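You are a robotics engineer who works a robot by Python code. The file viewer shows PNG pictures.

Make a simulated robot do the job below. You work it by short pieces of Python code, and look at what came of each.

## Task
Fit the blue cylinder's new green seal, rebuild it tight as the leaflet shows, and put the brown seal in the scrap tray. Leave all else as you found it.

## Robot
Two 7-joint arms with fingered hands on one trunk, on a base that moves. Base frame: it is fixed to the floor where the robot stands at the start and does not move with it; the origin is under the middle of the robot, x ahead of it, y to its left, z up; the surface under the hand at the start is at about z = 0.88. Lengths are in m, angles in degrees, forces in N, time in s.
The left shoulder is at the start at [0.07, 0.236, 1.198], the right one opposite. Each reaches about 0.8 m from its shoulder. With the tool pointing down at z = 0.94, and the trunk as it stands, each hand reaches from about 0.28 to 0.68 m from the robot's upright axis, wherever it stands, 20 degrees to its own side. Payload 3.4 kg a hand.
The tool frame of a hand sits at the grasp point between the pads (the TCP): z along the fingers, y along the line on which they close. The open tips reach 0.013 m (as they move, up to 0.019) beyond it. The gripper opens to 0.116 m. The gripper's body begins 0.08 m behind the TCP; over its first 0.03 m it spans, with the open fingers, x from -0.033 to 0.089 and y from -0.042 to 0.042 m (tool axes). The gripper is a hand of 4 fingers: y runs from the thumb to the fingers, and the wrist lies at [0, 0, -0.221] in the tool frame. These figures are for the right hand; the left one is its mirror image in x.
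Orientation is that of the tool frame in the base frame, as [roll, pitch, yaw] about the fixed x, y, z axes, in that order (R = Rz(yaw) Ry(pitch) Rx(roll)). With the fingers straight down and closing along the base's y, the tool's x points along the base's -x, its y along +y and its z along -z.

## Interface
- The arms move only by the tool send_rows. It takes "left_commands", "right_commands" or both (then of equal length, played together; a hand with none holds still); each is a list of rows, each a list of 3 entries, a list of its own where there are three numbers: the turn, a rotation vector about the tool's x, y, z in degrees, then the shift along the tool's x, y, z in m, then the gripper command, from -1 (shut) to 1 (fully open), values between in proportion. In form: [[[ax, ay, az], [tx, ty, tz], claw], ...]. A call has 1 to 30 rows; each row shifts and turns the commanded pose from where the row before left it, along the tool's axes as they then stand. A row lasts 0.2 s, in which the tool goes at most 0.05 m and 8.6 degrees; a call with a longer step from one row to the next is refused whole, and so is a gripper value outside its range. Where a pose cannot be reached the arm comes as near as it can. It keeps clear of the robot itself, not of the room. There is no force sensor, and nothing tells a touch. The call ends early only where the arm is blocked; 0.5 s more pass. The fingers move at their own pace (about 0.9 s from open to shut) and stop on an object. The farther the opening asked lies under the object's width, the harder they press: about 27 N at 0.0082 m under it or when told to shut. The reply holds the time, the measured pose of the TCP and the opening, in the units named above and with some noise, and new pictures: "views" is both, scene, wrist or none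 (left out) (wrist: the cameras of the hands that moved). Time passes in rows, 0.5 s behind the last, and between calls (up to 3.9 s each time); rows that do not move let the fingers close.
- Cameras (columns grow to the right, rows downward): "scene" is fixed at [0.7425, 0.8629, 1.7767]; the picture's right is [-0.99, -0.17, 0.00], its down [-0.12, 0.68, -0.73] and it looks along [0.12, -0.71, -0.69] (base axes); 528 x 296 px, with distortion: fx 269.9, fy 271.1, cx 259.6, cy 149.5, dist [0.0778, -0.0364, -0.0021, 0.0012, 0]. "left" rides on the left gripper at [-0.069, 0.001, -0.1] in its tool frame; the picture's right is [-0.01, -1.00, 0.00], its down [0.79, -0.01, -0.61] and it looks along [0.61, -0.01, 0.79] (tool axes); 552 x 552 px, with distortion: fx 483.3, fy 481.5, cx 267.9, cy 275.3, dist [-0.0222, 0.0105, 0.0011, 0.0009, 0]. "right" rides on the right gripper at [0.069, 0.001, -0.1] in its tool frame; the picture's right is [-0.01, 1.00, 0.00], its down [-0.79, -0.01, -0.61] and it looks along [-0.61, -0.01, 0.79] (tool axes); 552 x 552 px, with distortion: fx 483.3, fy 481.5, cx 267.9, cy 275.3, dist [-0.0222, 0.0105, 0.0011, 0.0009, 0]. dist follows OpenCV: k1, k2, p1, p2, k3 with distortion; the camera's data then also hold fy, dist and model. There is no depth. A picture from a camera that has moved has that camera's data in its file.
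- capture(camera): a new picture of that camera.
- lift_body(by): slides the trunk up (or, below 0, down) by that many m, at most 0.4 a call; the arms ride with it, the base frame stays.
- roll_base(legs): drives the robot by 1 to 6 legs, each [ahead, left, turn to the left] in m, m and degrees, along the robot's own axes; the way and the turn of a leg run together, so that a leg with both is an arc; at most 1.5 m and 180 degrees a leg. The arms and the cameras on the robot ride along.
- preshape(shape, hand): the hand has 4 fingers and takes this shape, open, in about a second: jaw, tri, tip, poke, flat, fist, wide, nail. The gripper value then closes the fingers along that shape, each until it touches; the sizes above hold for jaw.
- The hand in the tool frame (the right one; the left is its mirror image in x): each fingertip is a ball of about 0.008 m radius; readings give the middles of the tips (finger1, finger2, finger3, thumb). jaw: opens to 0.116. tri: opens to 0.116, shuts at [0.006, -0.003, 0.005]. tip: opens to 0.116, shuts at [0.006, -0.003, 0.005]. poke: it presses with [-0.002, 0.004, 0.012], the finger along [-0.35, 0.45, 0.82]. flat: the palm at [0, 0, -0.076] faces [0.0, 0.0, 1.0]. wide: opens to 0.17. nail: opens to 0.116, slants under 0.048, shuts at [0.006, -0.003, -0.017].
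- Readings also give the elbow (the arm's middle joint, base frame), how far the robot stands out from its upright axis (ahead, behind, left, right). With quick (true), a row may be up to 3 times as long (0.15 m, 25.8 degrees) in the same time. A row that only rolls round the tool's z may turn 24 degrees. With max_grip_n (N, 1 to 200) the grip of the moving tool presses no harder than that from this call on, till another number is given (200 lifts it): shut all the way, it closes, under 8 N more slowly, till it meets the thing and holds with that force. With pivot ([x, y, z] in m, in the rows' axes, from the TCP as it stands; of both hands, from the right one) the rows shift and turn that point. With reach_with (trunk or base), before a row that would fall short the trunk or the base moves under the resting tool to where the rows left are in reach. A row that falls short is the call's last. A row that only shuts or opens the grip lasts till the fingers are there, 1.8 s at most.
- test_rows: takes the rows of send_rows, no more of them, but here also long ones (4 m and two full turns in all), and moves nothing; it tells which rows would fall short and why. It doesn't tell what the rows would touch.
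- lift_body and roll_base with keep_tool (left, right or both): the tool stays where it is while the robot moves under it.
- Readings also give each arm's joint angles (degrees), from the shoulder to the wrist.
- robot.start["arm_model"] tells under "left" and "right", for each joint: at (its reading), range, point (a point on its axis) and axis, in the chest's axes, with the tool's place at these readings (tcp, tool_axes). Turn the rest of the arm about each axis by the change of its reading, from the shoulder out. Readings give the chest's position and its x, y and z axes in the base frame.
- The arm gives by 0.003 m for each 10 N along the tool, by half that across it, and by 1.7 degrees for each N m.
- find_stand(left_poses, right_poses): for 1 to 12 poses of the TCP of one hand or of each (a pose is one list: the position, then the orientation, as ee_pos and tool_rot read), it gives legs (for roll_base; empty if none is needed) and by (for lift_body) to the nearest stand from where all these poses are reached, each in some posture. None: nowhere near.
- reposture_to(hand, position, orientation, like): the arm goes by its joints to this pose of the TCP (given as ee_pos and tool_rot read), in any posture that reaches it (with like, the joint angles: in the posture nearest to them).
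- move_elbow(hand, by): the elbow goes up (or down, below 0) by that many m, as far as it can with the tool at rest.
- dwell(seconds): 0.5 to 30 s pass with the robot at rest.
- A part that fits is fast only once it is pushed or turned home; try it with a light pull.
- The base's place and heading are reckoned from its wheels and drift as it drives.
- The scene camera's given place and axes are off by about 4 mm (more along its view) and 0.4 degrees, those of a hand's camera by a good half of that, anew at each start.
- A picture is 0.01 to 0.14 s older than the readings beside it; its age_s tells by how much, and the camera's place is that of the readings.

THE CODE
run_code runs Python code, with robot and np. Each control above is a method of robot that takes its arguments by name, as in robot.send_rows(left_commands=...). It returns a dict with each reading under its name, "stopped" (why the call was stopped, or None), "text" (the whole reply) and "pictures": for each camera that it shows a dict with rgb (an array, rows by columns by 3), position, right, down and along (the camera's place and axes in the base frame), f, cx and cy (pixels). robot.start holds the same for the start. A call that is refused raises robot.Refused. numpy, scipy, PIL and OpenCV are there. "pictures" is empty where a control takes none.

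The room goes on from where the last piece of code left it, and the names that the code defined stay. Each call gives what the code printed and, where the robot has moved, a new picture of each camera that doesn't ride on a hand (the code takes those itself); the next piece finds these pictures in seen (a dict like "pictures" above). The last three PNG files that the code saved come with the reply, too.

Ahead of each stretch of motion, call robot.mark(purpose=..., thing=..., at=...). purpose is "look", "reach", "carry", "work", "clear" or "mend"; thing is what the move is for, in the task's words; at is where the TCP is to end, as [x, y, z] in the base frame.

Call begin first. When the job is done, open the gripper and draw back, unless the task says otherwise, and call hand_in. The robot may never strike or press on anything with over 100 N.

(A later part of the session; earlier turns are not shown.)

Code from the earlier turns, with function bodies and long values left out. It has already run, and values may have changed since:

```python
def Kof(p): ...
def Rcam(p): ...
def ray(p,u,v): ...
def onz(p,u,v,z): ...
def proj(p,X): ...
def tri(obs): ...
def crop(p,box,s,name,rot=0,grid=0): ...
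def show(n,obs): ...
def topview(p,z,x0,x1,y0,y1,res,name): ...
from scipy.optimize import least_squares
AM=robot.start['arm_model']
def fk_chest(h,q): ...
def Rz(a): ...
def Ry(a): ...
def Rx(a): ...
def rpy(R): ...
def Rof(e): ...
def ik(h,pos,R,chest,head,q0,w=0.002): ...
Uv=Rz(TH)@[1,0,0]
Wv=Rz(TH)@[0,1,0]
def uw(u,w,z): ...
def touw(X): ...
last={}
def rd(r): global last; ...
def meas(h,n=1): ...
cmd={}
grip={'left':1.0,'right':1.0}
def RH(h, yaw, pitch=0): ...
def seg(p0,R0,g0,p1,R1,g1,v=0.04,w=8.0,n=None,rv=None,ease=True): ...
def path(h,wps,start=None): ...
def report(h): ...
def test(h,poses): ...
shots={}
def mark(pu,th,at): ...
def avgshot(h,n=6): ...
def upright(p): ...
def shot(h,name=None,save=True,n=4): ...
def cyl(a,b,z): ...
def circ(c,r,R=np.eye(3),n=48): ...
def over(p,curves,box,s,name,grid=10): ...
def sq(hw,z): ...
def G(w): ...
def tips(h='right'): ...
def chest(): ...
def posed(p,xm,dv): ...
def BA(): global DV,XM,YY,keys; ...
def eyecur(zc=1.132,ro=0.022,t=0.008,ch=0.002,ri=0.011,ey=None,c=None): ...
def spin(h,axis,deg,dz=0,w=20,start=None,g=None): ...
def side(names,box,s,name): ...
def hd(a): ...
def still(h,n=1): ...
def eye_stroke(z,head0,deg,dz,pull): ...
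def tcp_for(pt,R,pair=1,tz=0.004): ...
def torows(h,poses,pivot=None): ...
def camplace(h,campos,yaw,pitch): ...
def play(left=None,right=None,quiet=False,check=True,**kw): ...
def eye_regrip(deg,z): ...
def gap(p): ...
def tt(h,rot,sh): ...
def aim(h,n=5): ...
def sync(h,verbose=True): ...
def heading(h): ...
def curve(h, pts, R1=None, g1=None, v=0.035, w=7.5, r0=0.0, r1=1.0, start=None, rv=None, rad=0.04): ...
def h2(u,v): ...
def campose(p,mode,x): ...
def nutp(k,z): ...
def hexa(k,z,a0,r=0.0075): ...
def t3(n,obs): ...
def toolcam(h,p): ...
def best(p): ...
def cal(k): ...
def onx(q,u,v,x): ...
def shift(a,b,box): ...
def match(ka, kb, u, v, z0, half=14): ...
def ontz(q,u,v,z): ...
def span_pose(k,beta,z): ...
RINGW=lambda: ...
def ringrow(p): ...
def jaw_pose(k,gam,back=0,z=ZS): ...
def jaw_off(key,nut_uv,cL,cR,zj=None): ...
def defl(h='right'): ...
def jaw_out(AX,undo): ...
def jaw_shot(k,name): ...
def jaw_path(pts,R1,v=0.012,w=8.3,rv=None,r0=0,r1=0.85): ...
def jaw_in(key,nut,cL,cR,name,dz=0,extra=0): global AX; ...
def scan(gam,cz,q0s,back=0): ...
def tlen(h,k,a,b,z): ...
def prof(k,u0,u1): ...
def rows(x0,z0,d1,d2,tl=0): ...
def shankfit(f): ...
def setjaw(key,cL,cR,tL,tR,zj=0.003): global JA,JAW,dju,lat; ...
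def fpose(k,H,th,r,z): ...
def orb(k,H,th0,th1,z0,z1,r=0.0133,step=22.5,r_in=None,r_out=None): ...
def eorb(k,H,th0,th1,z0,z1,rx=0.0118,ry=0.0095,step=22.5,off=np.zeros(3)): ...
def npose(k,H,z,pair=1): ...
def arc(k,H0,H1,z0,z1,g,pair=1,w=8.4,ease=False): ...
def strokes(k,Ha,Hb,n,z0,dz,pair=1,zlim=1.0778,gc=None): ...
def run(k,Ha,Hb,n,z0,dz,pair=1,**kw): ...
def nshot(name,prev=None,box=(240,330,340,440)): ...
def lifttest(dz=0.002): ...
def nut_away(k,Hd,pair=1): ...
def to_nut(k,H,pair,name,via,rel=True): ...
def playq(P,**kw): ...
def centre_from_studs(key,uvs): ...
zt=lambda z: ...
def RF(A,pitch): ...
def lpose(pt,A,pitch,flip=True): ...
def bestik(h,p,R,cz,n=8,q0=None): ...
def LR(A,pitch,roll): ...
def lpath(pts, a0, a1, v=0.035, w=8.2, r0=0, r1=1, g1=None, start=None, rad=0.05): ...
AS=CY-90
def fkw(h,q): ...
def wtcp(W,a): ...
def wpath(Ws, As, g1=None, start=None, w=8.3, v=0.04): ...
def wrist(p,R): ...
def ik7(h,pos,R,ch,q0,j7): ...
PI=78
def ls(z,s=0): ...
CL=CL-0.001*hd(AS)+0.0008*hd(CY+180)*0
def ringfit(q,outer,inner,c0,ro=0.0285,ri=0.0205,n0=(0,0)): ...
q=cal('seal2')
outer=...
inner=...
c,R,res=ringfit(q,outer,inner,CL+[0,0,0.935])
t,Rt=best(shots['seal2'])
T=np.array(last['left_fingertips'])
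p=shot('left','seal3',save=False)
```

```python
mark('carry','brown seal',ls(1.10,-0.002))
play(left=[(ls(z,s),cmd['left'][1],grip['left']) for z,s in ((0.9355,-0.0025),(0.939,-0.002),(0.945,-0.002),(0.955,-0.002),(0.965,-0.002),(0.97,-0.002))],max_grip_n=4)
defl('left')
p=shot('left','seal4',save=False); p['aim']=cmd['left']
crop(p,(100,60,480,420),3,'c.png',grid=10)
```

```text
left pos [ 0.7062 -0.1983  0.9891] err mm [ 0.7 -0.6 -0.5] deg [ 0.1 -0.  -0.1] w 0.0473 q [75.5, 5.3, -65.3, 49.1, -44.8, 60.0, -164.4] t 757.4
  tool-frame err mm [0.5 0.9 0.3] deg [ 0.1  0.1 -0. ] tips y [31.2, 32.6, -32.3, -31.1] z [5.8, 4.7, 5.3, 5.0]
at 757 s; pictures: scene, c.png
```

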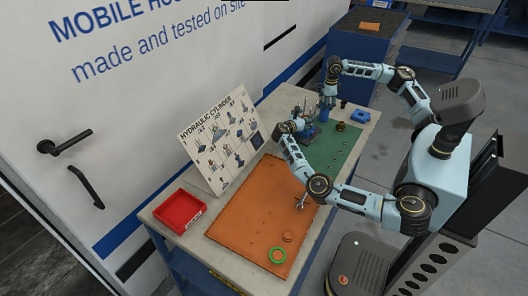

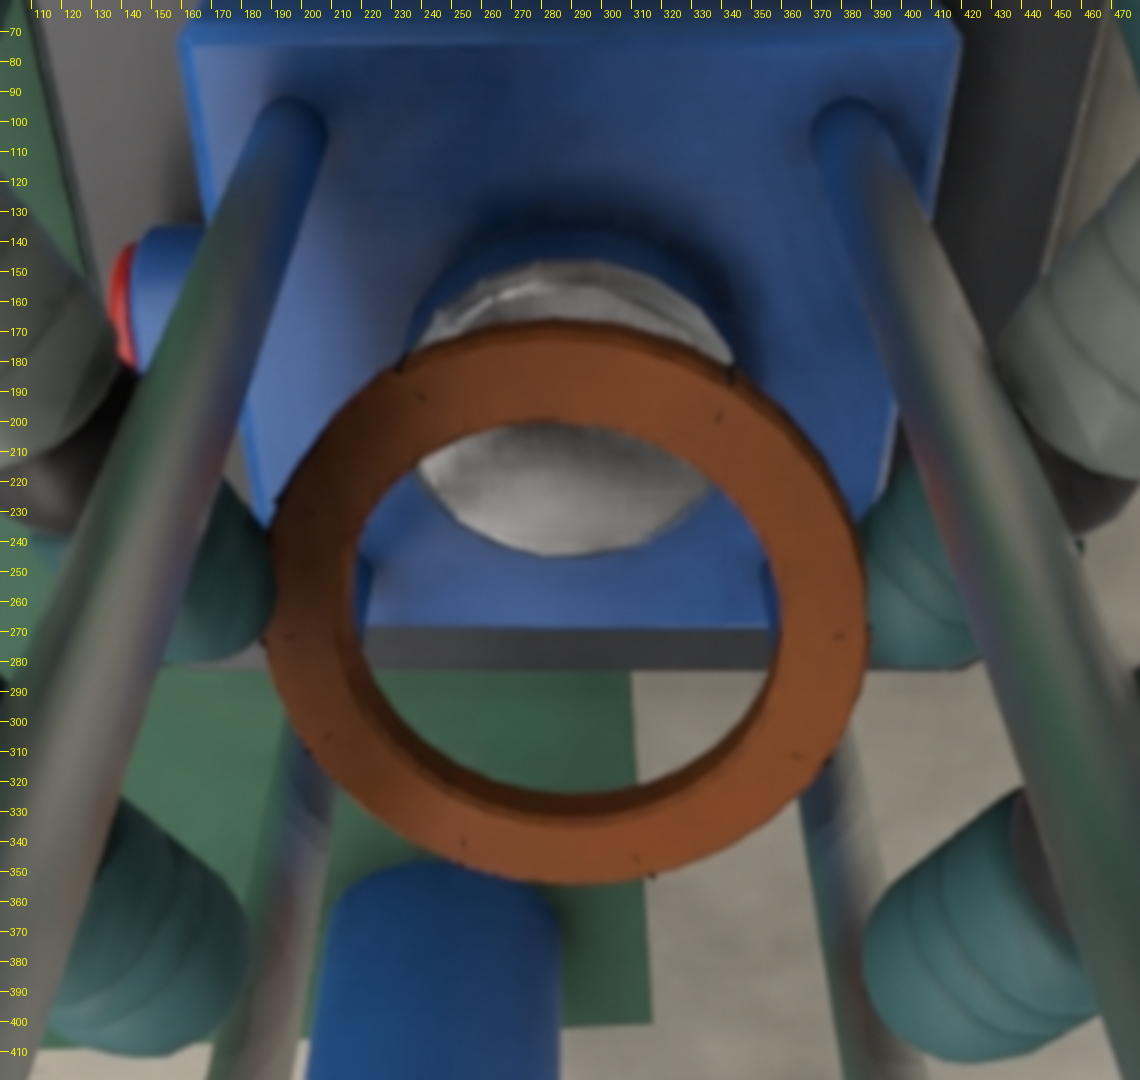

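```python
r=rd(robot.capture(camera='left')); defl('left'); print(last['time_s'])
p=shot('left','seal5',save=False); p['aim']=cmd['left']
side(['seal3','seal4','seal5'],(150,150,430,370),2,'c.png')
q=toolcam('left',shots['seal5'])
```

```text
Traceback (most recent call last):
  File "code223", line 1, in <module>
    r=rd(robot.capture(camera='left')); defl('left'); print(last['time_s'])
                                        ~~~~^^^^^^^^
  File "code97", line 4, in defl
    p,R=meas(h); print('  tool-frame err mm',(cmd[h][1].T@(p-cmd[h][0])*1000).round(1),'deg',Rot.from_matrix(cmd[h][1].T@R).as_rotvec(degrees=True).round(1),'tips y',[round(t[1]*1000,1) for t in last[h+'_fingertips']],'z',[round(t[2]*1000,1) for t in last[h+'_fingertips']])
        ~~~~^^^
  File "code9", line 2, in meas
    def meas(h,n=1): return np.array(last[h+'_ee_pos']),Rof(last[h+'_tool_rot'])
                                     ~~~~^^^^^^^^^^^^^
KeyError: 'left_ee_pos'
at 757 s; pictures: none, as the robot has not moved
```

```python
rd(robot.dwell(seconds=0.5)); defl('left'); print(last['time_s'])
p=shot('left','seal5',save=False); p['aim']=cmd['left']
side(['seal3','seal4','seal5'],(150,150,430,370),2,'c.png')
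```

```text
tool-frame err mm [0.4 0.9 0.5] deg [ 0.1  0.1 -0. ] tips y [31.2, 32.6, -32.3, -31.1] z [5.8, 4.7, 5.3, 5.0]
757.9
at 758 s; pictures: scene, c.png
```

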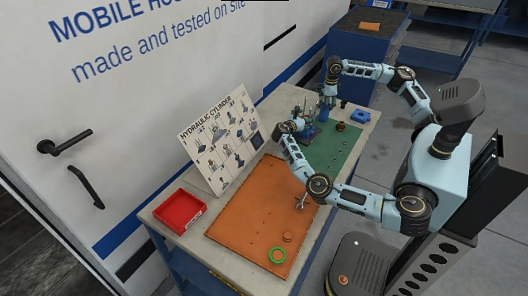

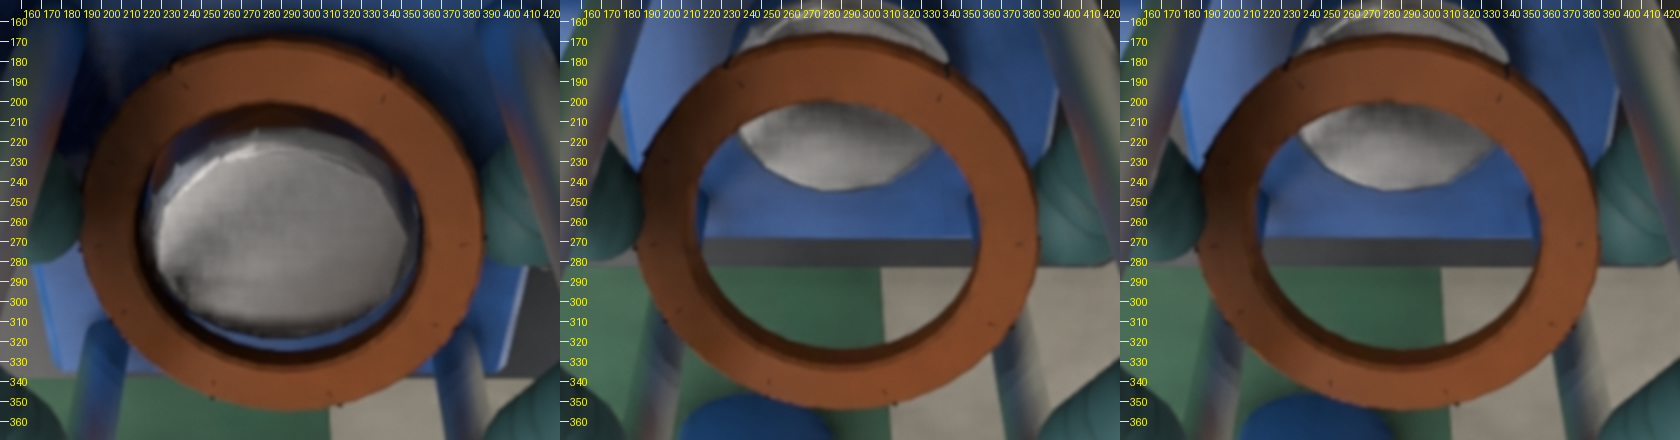

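```python
def edgepts(p,c_uv,mask,angs,r0,r1,outward=True):
    from scipy.ndimage import map_coordinates
    out=[]
    for a in np.radians(angs):
        rr=np.arange(r0,r1,0.25); m=map_coordinates(mask,[c_uv[1]+rr*np.sin(a),c_uv[0]+rr*np.cos(a)],order=1)
        idx=np.where(m>0.5)[0]
        if len(idx): r=rr[idx[-1] if outward else idx[0]]; out.append((c_uv[0]+r*np.cos(a),c_uv[1]+r*np.sin(a)))
    return out
q=cal('seal5')
outer=[(285,171),(233,185),(192,228),(188,273),(201,310),(252,348),(290,354),(317,351),(375,313),(388,268),(384,235),(343,188)]
inner=[(280,200),(250,206),(222,230),(212,263),(227,304),(255,328),(290,336),(325,327),(352,299),(361,266),(346,228),(318,207)]
c,R,res=ringfit(q,outer,inner,CL+[0,0,0.972])
t,Rt=best(shots['seal5'])
print('ring top centre in tool',(Rt.T@(c-t)*1000).round(1),'n',(Rt.T@R[:,2]).round(3),'fwd tilt',np.degrees(np.arcsin(-R[:,2]@hd(AS))),'side',np.degrees(np.arcsin(R[:,2]@hd(AS+90))),res)
over(q,[circ(c,0.0285,R),circ(c,0.0205,R)],(150,150,430,370),3,'c.png')
PEG=np.array([0.7225,0.3685,0.]); GPEG=np.array([0.751,0.443,0.])
print(touw(PEG),touw(GPEG), Uv,Wv)
for A in (-50,-60,-75):
    pp,RR=lpose(PEG+0.025*hd(A)+[0,0,0.8945],A,50)
    print(A,pp.round(4),wrist(pp,RR).round(3),bestik('left',pp,RR,1.067,n=3,q0=last['left_joint angles']))
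    pp,RR=lpose(GPEG+[0,0,0.8935],A,68)
    print('  green',pp.round(4),wrist(pp,RR).round(3),bestik('left',pp,RR,1.067,n=3,q0=last['left_joint angles']))
print(np.array(AM['left']['range']))
```

```text
ring top centre in tool [13.8 -0.1  6.5] n [-0.89  -0.074 -0.45 ] fwd tilt 14.671333599558002 side -4.183105383145371 [-0.21 -0.52 -0.15 -0.53  0.03 -0.28 -0.62 -0.54 -0.05 -0.4   0.08 -0.24
  0.18  0.55  0.5   0.35  0.01  0.64  0.88  0.62 -0.03  0.31  0.33  0.25]
[0.53610961 0.60859262 0.        ] [0.53518296 0.68835252 0.        ] [ 0.92977649 -0.36812455  0.        ] [0.36812455 0.92977649 0.        ]
-50 [0.744  0.3429 0.9123] [0.635 0.473 1.054] [[-29, 45, 50, 132, -96, 75, -111], [20, 136, -49, 132, 19, 18, 170]]
  green [0.7526 0.4411 0.913 ] [0.621 0.598 0.996] [[-18, 27, 61, 115, -85, 86, -140], [9, 15, 67, 115, 75, -111, 38], [27, 129, -74, 115, 40, 45, 136]]
-60 [0.7392 0.3396 0.9123] [0.655 0.486 1.054] [[-30, 49, 50, 127, -86, 76, -121], [13, 137, -46, 127, -156, -30, -20], [-20, 43, 46, 127, -91, 85, -121]]
  green [0.7522 0.4409 0.913 ] [0.65  0.618 0.996] [[-22, 37, 58, 107, -74, 86, -148], [105, 125, -109, 107, -34, 56, -170], [51, 121, -82, 107, 8, 50, 158]]
-75 [0.7311 0.3363 0.9123] [0.687 0.5   1.054] [[-18, 50, 43, 118, -80, 88, -135], [-34, 59, 49, 118, 109, -77, 42], [3, 137, -41, 118, -157, -45, -28]]
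  green [0.7516 0.4406 0.913 ] [0.699 0.639 0.996] [[-18, 47, 51, 93, -65, 95, -158], [138, 36, 125, 93, 67, 98, 117], [12, 119, -58, 93, -158, -71, -36]]
[[ -66.  170.]
 [ -23.  147.]
 [-147.  147.]
 [   2.  144.]
 [-164.  164.]
 [-115.  115.]
 [-172.  172.]]
at 758 s; pictures: c.png
```

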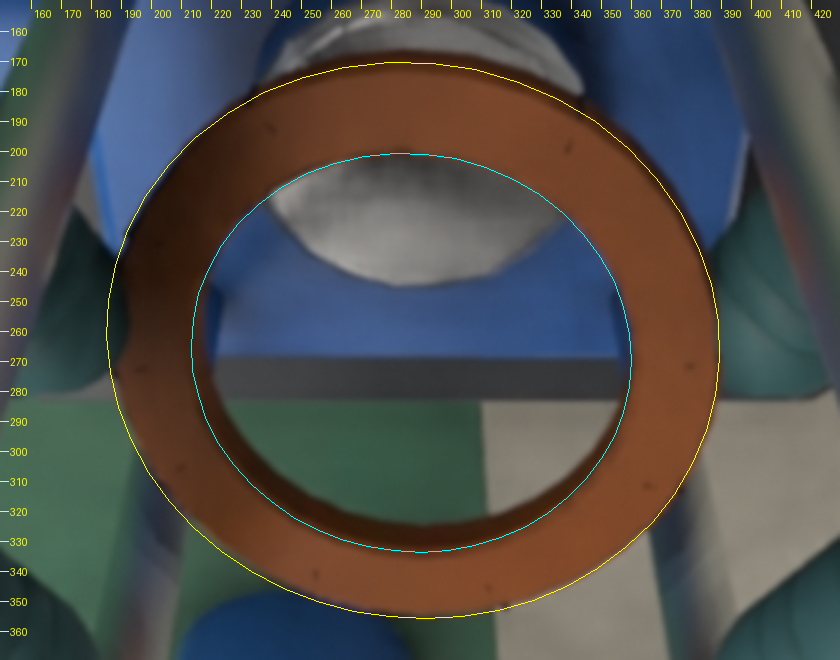

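```python
def simq(h,poses,q0=None,cz=None,every=1):
    q=np.array(last[h+'_joint angles'] if q0 is None else q0,float); chs=np.array(last['chest position']); 
    if cz is not None: chs[2]=cz
    Rc=Rz(-20.9)
    for i,(p,R,g) in enumerate(poses):
        q,e,ea=ik(h,p,R,chs,-20.9,q)
        pts=chs+fk_chest(h,q)[2]@Rc.T
        if i%every==0 or i==len(poses)-1: print(i,p.round(3),q.round(0).astype(int).tolist(),'elbow uw',touw(pts[3]).round(3),'e',round(e*1000,1),round(ea,1))
    return q
APK=-60; PPK=50
PARK=lpose(PEG+0.0235*hd(APK)+[0,0,0.8945],APK,PPK)
up=ls(1.105,-0.002)
pre=PARK[0]+[0,0,0.04]
P=lpath([up+[0,0,0.03],np.array([0.73,0.10,1.13]),pre+[0,-0.02,0.07],pre],(AS,PI,180),(APK,PPK,180),v=0.04,r0=0.22,r1=0.9,rad=0.04)
print(len(P)); simq('left',P,every=2); test('left',P)
print(np.abs(LR(AS,PI,180)-cmd['left'][1]).max())
```

```text
22
0 [ 0.705 -0.198  1.001] [76, 5, -65, 48, -45, 61, -164] elbow uw [0.494 0.457 1.018] e 0.0 0.0
2 [ 0.705 -0.198  1.066] [83, 4, -63, 47, -46, 63, -157] elbow uw [0.498 0.454 1.049] e 0.0 0.0
4 [ 0.706 -0.191  1.14 ] [91, 2, -60, 43, -46, 67, -151] elbow uw [0.498 0.446 1.089] e 0.0 0.0
6 [ 0.712 -0.118  1.148] [85, 20, -54, 71, -58, 62, -134] elbow uw [0.488 0.532 1.063] e 0.0 0.0
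8 [ 0.718 -0.042  1.142] [78, 34, -47, 90, -67, 64, -119] elbow uw [0.46  0.595 1.041] e 0.0 0.0
10 [0.724 0.033 1.136] [72, 46, -37, 103, -72, 68, -109] elbow uw [0.422 0.643 1.028] e 0.0 0.0
12 [0.73  0.108 1.124] [63, 57, -26, 111, -73, 73, -104] elbow uw [0.374 0.682 1.02 ] e 0.0 0.0
14 [0.733 0.177 1.092] [42, 71, -8, 119, -70, 72, -104] elbow uw [0.305 0.715 1.02 ] e 0.0 0.0
16 [0.736 0.246 1.059] [12, 66, 25, 124, -77, 82, -102] elbow uw [0.268 0.712 0.976] e 0.0 0.0
18 [0.738 0.311 1.021] [-1, 57, 42, 126, -85, 92, -104] elbow uw [0.24  0.696 0.934] e 0.0 0.0
20 [0.738 0.338 0.963] [-10, 46, 47, 126, -90, 93, -115] elbow uw [0.212 0.667 0.893] e 0.0 0.0
21 [0.738 0.341 0.952] [-11, 44, 47, 126, -91, 93, -117] elbow uw [0.207 0.662 0.887] e 0.0 0.0
every row is in reach
left fingertips at the last pose, as now bent (base frame): [[0.773, 0.343, 0.964], [0.763, 0.365, 0.935], [0.706, 0.332, 0.935], [0.72, 0.312, 0.964]]
0.000287671860445482
at 758 s; pictures: scene
```

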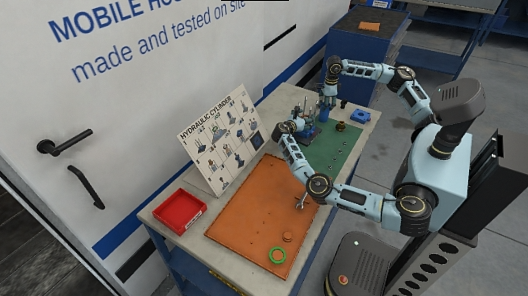

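```python
P=lpath([up+[0,0,0.045],np.array([0.73,0.10,1.13]),pre+[0,-0.02,0.07],pre],(AS,PI,180),(APK,PPK,180),v=0.035,r0=0.23,r1=0.9,rad=0.04)
mark('carry','brown seal',PARK[0])
play(left=P,max_grip_n=4); defl('left'); print(touw(last['left_elbow']))
sync('left')
p=shot('left','park1'); p['aim']=cmd['left']
```

```text
left pos [0.7377 0.3419 0.9527] err mm [-0.7  1.   0.4] deg [-0.1  0.2  0.1] w 0.0464 q [90.2, 116.7, -84.1, 126.1, -58.0, 52.4, -128.2] t 764.4
  tool-frame err mm [ 0.5 -0.1 -1.2] deg [ 0.1 -0.  -0.2] tips y [31.2, 32.1, -31.5, -31.1] z [5.8, 5.0, 5.2, 5.0]
[0.12458414 0.71324936 1.0693    ]
sync left drift [-0.   0.6  0.3] [ 0.02  0.01 -0.  ] meas-aim [-0.7  0.4  0.2]
at 764 s; pictures: scene, park1.png
```

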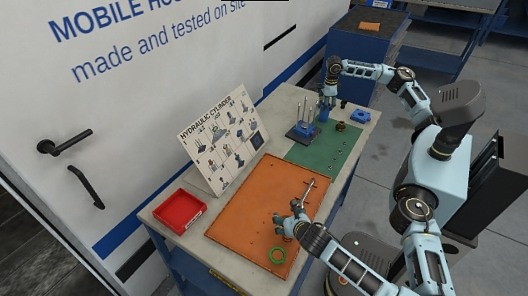

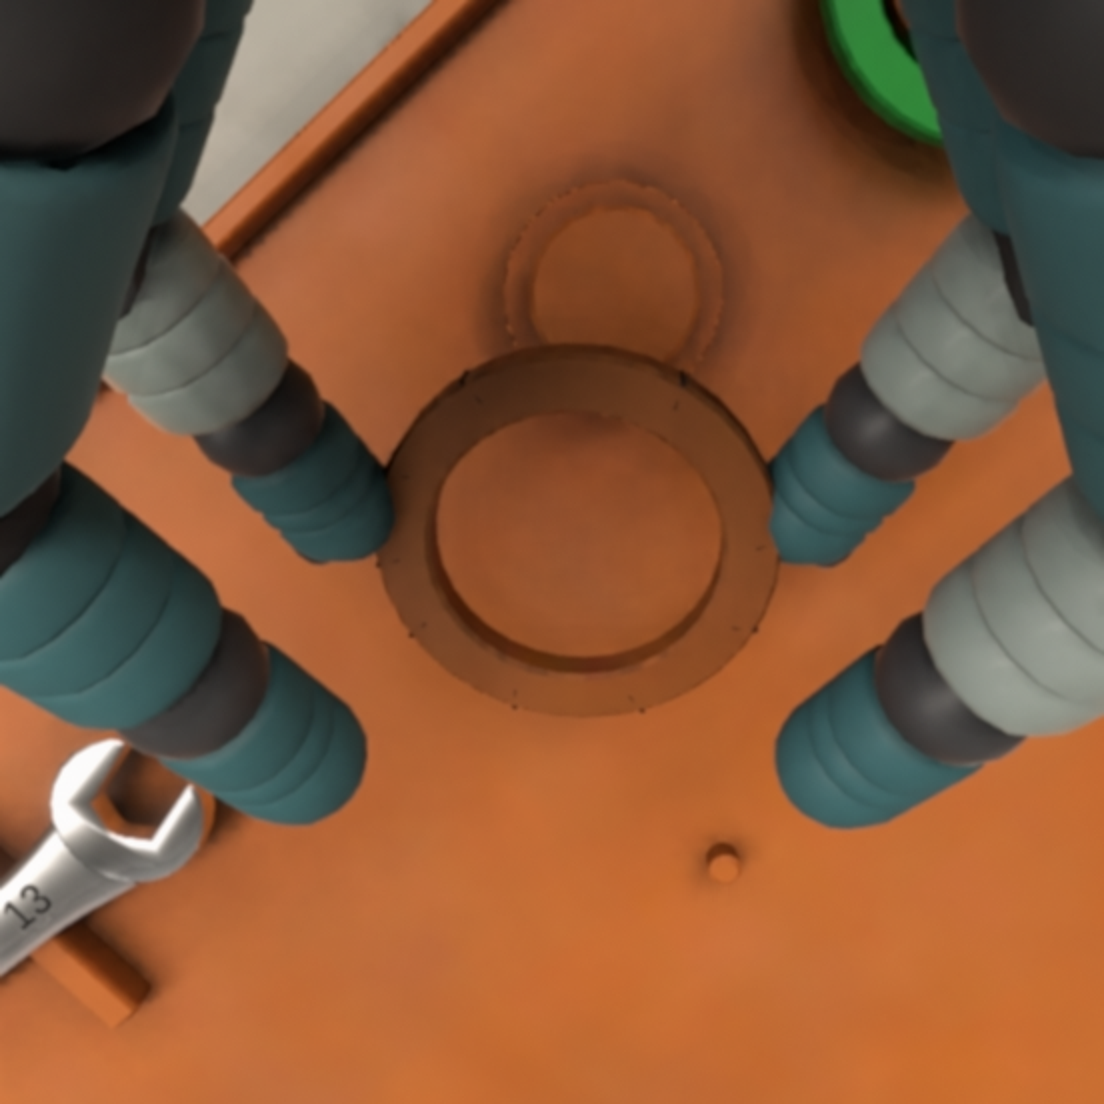

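```python
q=cal('park1')
for z in (0.890,0.895):
    a=onz(q,253,144,z); b=onz(q,362,144,z); print(z,(a+b)/2,np.linalg.norm(a-b)); a=onz(q,267,143,z); b=onz(q,349,143,z); print('  top',(a+b)/2,np.linalg.norm(a-b))
crop(shots['park1'],(160,70,420,380),4,'c.png',grid=10)
```

```text
0.89 [0.72414079 0.38076788 0.89      ] 0.03907910863304648
  top [0.72412078 0.38115488 0.89      ] 0.02938327924686754
0.895 [0.72408705 0.3804641  0.895     ] 0.03798929486128174
  top [0.72406759 0.38084031 0.895     ] 0.028563856708765715
at 764 s; pictures: c.png
```

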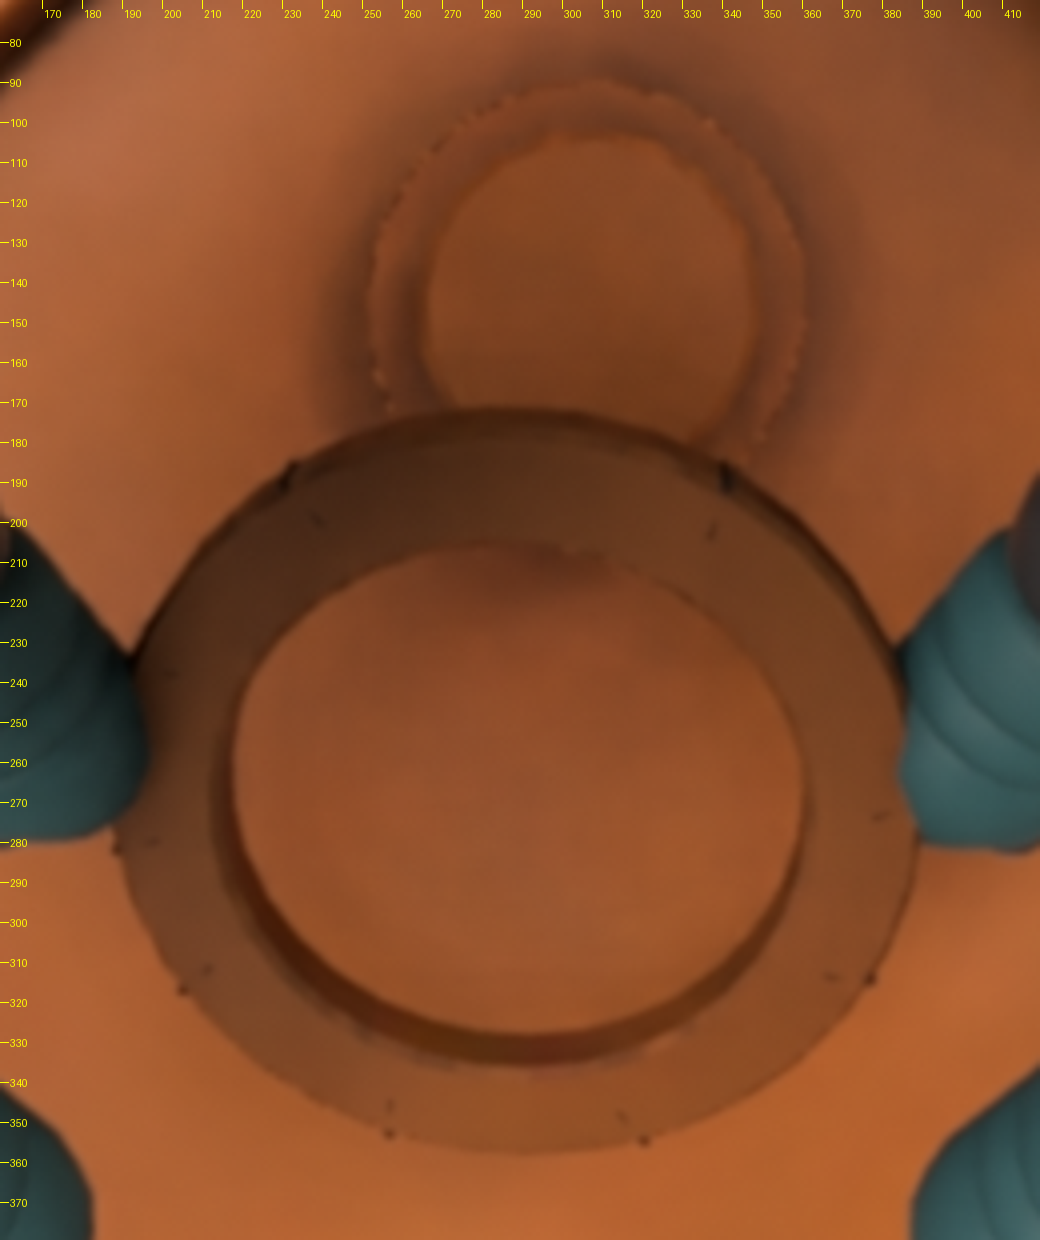

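```python
outer=[(285,178),(231,191),(193,238),(189,281),(205,317),(257,353),(290,358),(320,355),(377,314),(389,280),(384,240),(341,192)]
inner=[(283,205),(250,212),(222,236),(212,268),(227,307),(255,330),(290,337),(325,329),(352,303),(362,270),(346,232),(318,212)]
c,R,res=ringfit(q,outer,inner,cmd['left'][0]+[0,0,-0.015])
t,Rt=best(shots['park1'])
rc_t=Rt.T@(c-t); print('ring top centre in tool',(rc_t*1000).round(1),'fwd tilt',np.degrees(np.arcsin(-R[:,2]@hd(APK))),'side',np.degrees(np.arcsin(R[:,2]@hd(APK+90))),res)
print('ring top above ball',(c-(t+Rt@[0.019,0,0.005]))*1000)
PEG=np.array([0.7241,0.3808,0]); 
PARK=lpose(PEG+0.021*hd(APK)+[0,0,0.8945],APK,PPK); print(PARK[0],cmd['left'][0])
```

```text
ring top centre in tool [13.2  0.1  7.7] fwd tilt -13.97174782587958 side -3.8944115155666807 [-0.58 -0.28 -0.64 -0.29 -0.09 -0.07 -0.2   0.05 -0.05 -0.08 -0.04 -0.28
  0.23  0.46  0.55  0.64  0.13  0.33  0.07  0.12 -0.13  0.45  0.36  0.22]
ring top above ball [ 2.99209297 -4.94283712  2.73776388]
[0.73879137 0.3553538  0.91226878] [0.7384144  0.34148617 0.95251883]
at 764 s; pictures: none, as the robot has not moved
```

```python
PARK=lpose(PEG+0.0205*hd(APK)+[0,0,0.8945],APK,PPK)
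mark('carry','brown seal',PARK[0])
p0=cmd['left'][0]; g=grip['left']
P=[(PARK[0]+(p0-PARK[0])*np.array([a,a,b]),PARK[1],g) for a,b in ((0.7,0.85),(0.25,0.55),(0,0.25),(0,0.08),(0,0),(0,0))]+[(PARK[0],PARK[1],G(0.072))]
play(left=P,max_grip_n=4); defl('left')
p=shot('left','park2'); p['aim']=cmd['left']
```

```text
left pos [0.7402 0.3572 0.9128] err mm [1.7 1.4 0.5] deg [-0.1  0.1  0. ] w 0.0736 q [88.6, 118.1, -91.0, 124.7, -57.1, 47.7, -136.3] t 767.1
  tool-frame err mm [-0.2  2.1 -0.6] deg [ 0.  -0.  -0.1] tips y [44.2, 48.0, -43.5, -44.5] z [5.7, 5.9, 4.2, 4.7]
at 767 s; pictures: scene, park2.png
```

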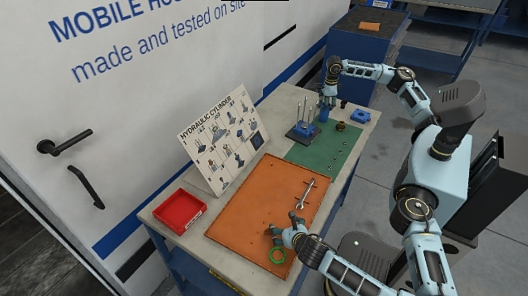

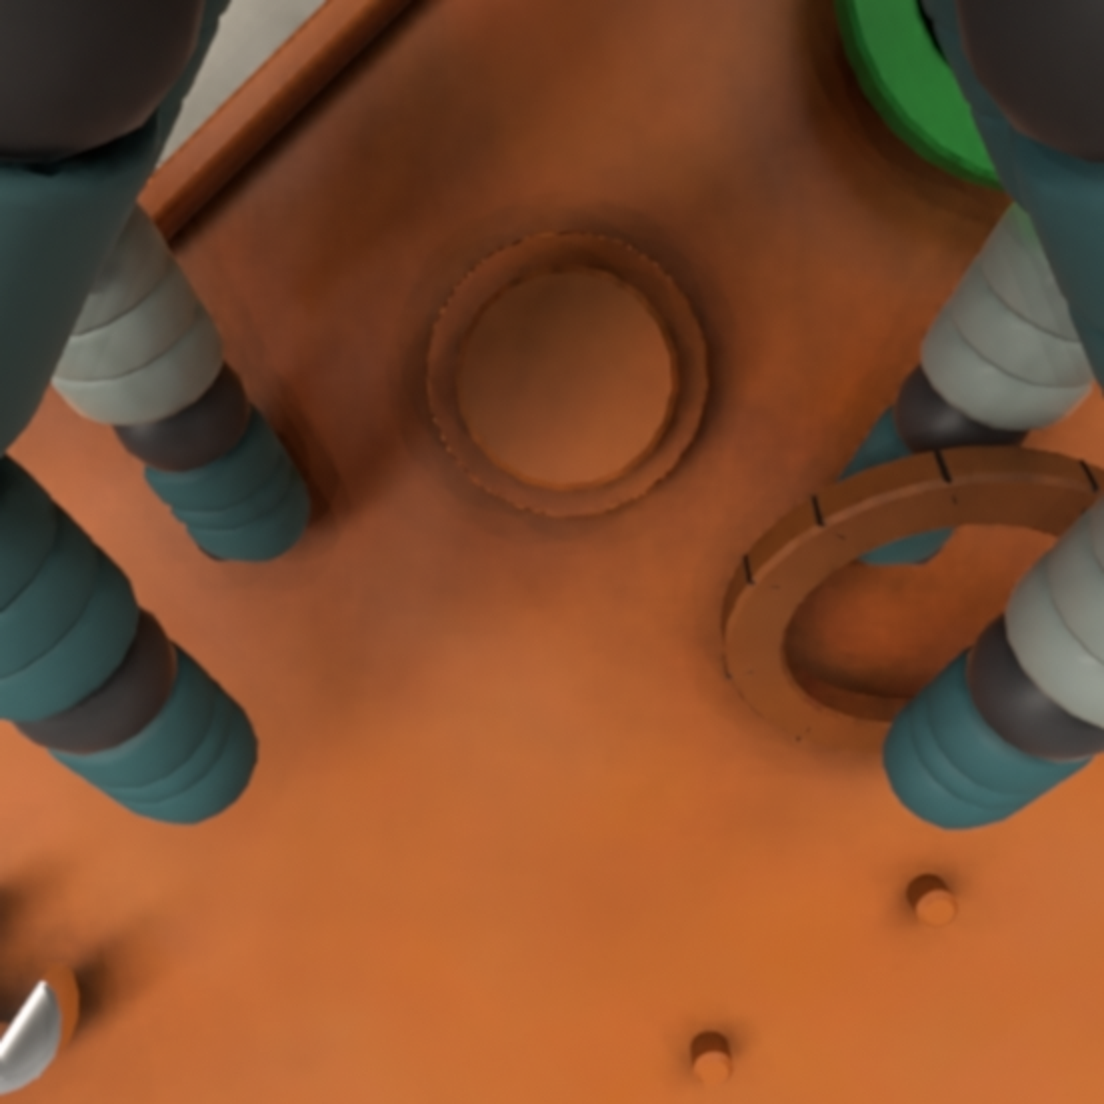

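```python
p=shot('left','park3',save=False); p['aim']=cmd['left']
side(['park2','park3'],(330,170,552,420),3,'c.png')
s=shot('scene','sc',save=False); crop(s,(245,200,325,280),10,'s.png',grid=10)
print(robot.test_rows(left_commands=[[[0,0,0],[0,0,0],float(grip['left'])]])['text'])
```

```text
every row is in reach
left fingertips at the last pose, as now bent (base frame): [[0.785, 0.364, 0.924], [0.772, 0.384, 0.894], [0.697, 0.341, 0.894], [0.709, 0.32, 0.924]]
at 767 s; pictures: scene, c.png, s.png
```

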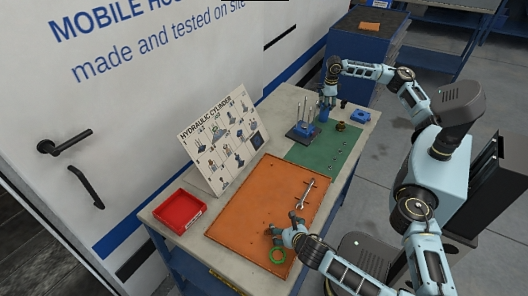

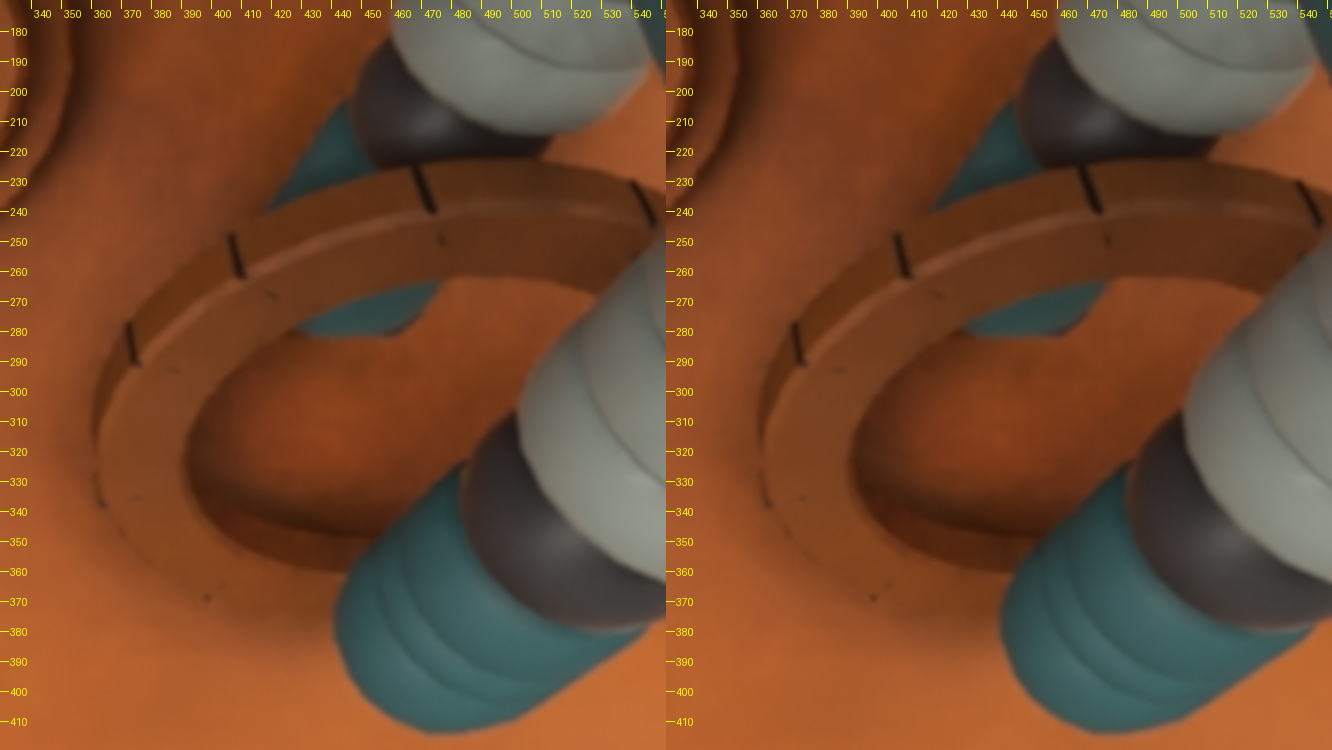

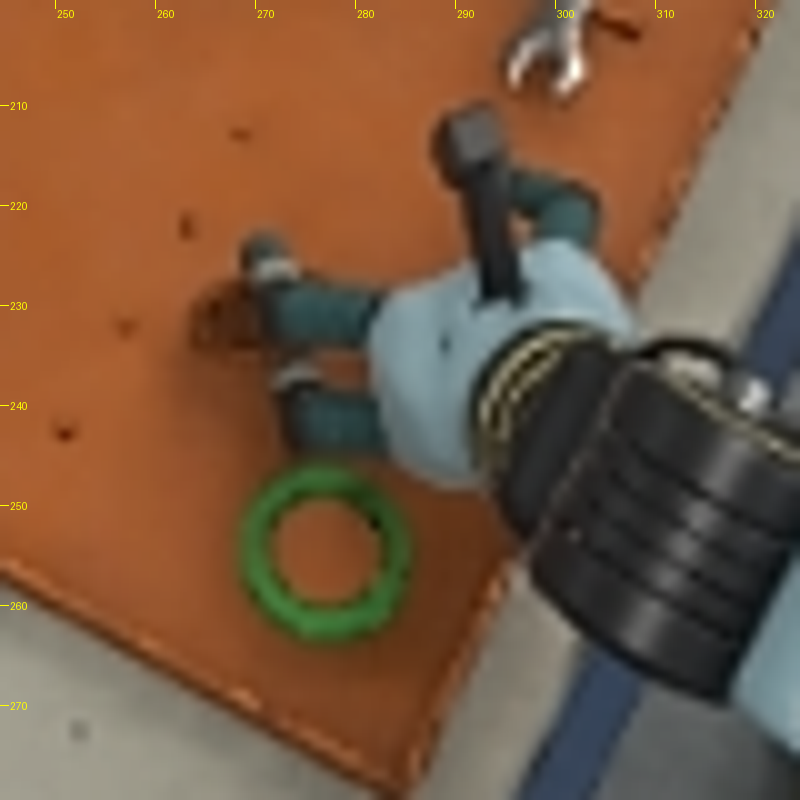

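```python
q=cal('park3')
outer=[(398,369),(364,338),(362,320),(375,291),(410,262),(440,248),(474,240),(510,239),(548,245),(430,378)]
inner=[(391,323),(400,298),(428,279),(460,267),(490,262),(528,267),(400,344),(420,355),(444,361)]
best_=None
for n0 in ((0.3,0.3),(0.4,0.2),(-0.3,-0.3),(0.3,-0.3),(-0.3,0.3)):
    c,R,res=ringfit(q,outer,inner,np.array([0.785,0.365,0.90]),n0=n0,ri=0.0208)
    print(c.round(4),'fwd',np.degrees(np.arcsin(-R[:,2]@hd(APK))).round(1),'side',np.degrees(np.arcsin(R[:,2]@hd(APK+90))).round(1),np.abs(res).mean().round(2),'lowest',(circ(c-R[:,2]*0.005,0.0285,R)[:,2].min()).round(4))
print('ball',np.array([0.772,0.384,0.894]))
crop(shots['park3'],(400,0,552,120),6,'c.png',grid=10)
```

```text
[0.7842 0.3752 0.9078] fwd -33.3 side -1.6 0.32 lowest 0.888
[0.7842 0.3752 0.9078] fwd -33.3 side -1.6 0.32 lowest 0.888
[0.7805 0.3793 0.9141] fwd 62.6 side -18.7 1.31 lowest 0.8856
[0.7842 0.3752 0.9078] fwd -33.3 side -1.6 0.32 lowest 0.888
[0.7842 0.3752 0.9078] fwd -33.3 side -1.6 0.32 lowest 0.888
ball [0.772 0.384 0.894]
at 767 s; pictures: c.png
```

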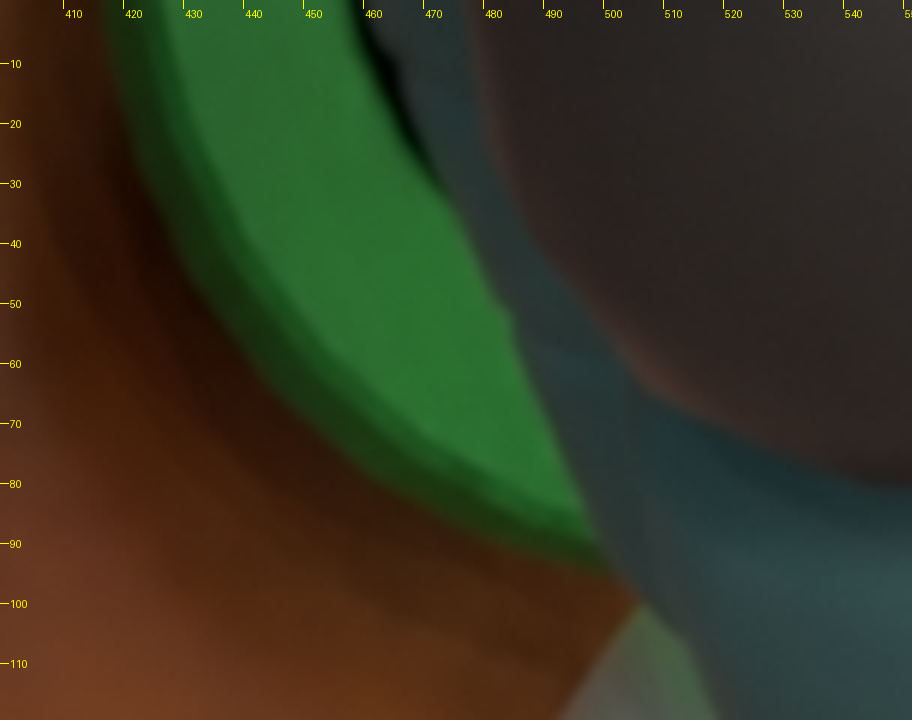

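```python
gp=[onz(q,u,v,0.895) for u,v in ((425,0),(430,22),(440,43),(455,61),(475,76),(497,85))]
gp=np.array(gp); s_=least_squares(lambda c:np.linalg.norm(gp[:,:2]-c,axis=1)-0.0275,[0.752,0.45]); print(s_.x,s_.fun.round(4))
p0,R0=cmd['left']; back=-hd(APK)
e=p0+0.036*back+[0,0,0.007]
mark('clear','brown seal',e)
play(left=path('left',[dict(p=e,v=0.01)]),max_grip_n=4); defl('left')
p=shot('left','park4'); p['aim']=cmd['left']
```

```text
[0.75150197 0.45682584] [-0.0001  0.0001  0.0001 -0.     -0.     -0.    ]
left pos [0.7218 0.3852 0.9191] err mm [ 1.3 -1.8 -0.2] deg [-0.   0.3 -0.1] w 0.0732 q [89.9, 124.3, -90.6, 124.5, -53.2, 52.9, -141.9] t 769.1
  tool-frame err mm [-1.3  0.2  1.8] deg [ 0.2  0.1 -0.1] tips y [44.2, 43.4, -44.6, -44.5] z [5.7, 4.6, 5.1, 4.7]
at 769 s; pictures: scene, park4.png
```

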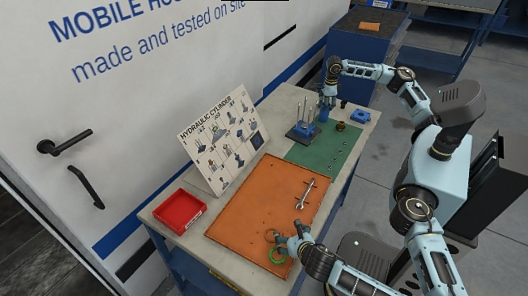

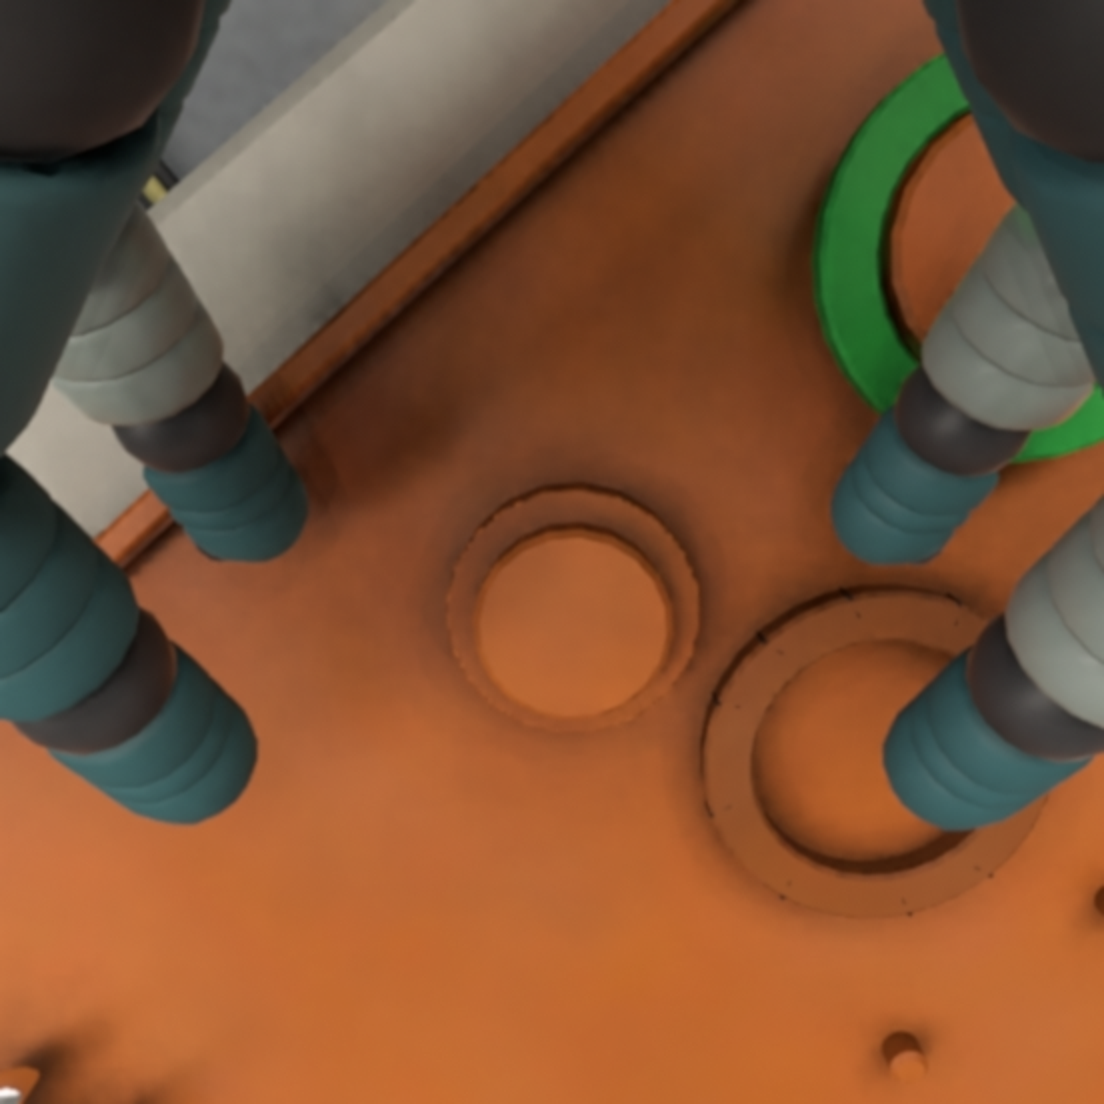

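```python
q=cal('park4')
crop(shots['park4'],(340,280,540,470),5,'c.png',grid=10)
crop(shots['park4'],(390,10,552,250),4,'d.png',grid=10)
```

```text
at 769 s; pictures: c.png, d.png
```

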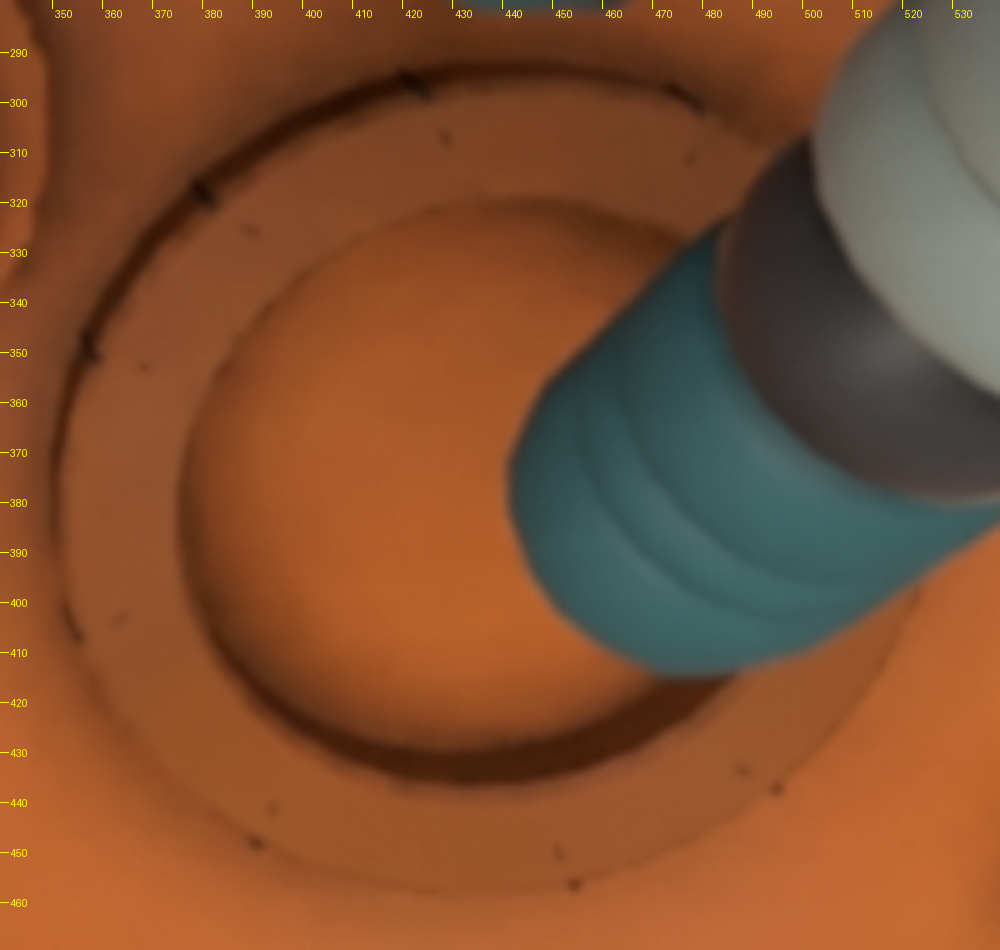

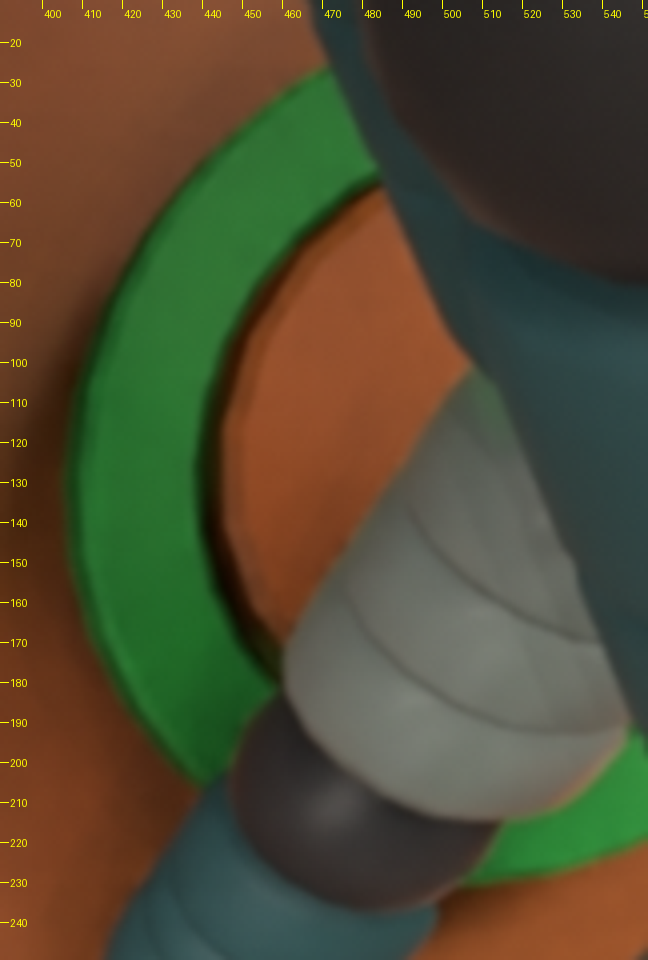

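```python
def cfit(q,pts,z):
    X=np.array([onz(q,u,v,z) for u,v in pts])[:,:2]
    s=least_squares(lambda c:np.linalg.norm(X-c[:2],axis=1)-c[2],np.r_[X.mean(0),0.02]); return s.x,np.abs(s.fun).max()
bo=[(425,299),(382,321),(359,352),(352,385),(356,407),(391,448),(430,458),(454,457),(495,437),(523,400),(479,302)]
bi=[(445,319),(410,326),(385,352),(375,385),(385,412),(410,432),(438,437),(470,428)]
for z in (0.8885,0.8895): print('brown',z,cfit(q,bo,z),cfit(q,bi,z))
go=[(472,27),(445,48),(423,77),(411,105),(409,135),(413,162),(425,187),(440,205),(508,229),(530,226),(550,218)]
gi=[(484,52),(465,66),(448,89),(438,118),(439,145),(447,166),(458,181)]
q3=cal('park3')
for z in (0.892,0.895,0.898,0.901):
    a,e=cfit(q,go,z); b,e2=cfit(q,gi,z)
    g3=np.array([onz(q3,u,v,z) for u,v in ((425,0),(430,22),(440,43),(455,61),(475,76),(497,85))])[:,:2]
    print('green',z,a.round(4),b.round(4),'park3 resid',((np.linalg.norm(g3-a[:2],axis=1)-a[2])*1000).round(1))
```

```text
brown 0.8885 (array([0.78255511, 0.38051875, 0.02892927]), np.float64(0.00023478729873914472)) (array([0.7821353 , 0.38085358, 0.02111959]), np.float64(0.00038259088652290926))
brown 0.8895 (array([0.78202562, 0.38074741, 0.02873298]), np.float64(0.00023319422251977945)) (array([0.78160865, 0.38107997, 0.02097629]), np.float64(0.00037999493503675097))
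green 0.892 [0.754  0.4568 0.0296] [0.7539 0.4575 0.0217] park3 resid [-1.3 -1.6 -2.1 -2.7 -3.2 -3.6]
green 0.895 [0.753  0.4559 0.029 ] [0.7529 0.4566 0.0213] park3 resid [-1.1 -1.3 -1.6 -2.1 -2.5 -2.8]
green 0.898 [0.7519 0.455  0.0284] [0.7519 0.4557 0.0208] park3 resid [-0.9 -0.9 -1.1 -1.4 -1.7 -2. ]
green 0.901 [0.7509 0.4541 0.0278] [0.7508 0.4548 0.0204] park3 resid [-0.7 -0.6 -0.6 -0.8 -1.  -1.2]
at 769 s; pictures: none, as the robot has not moved
```

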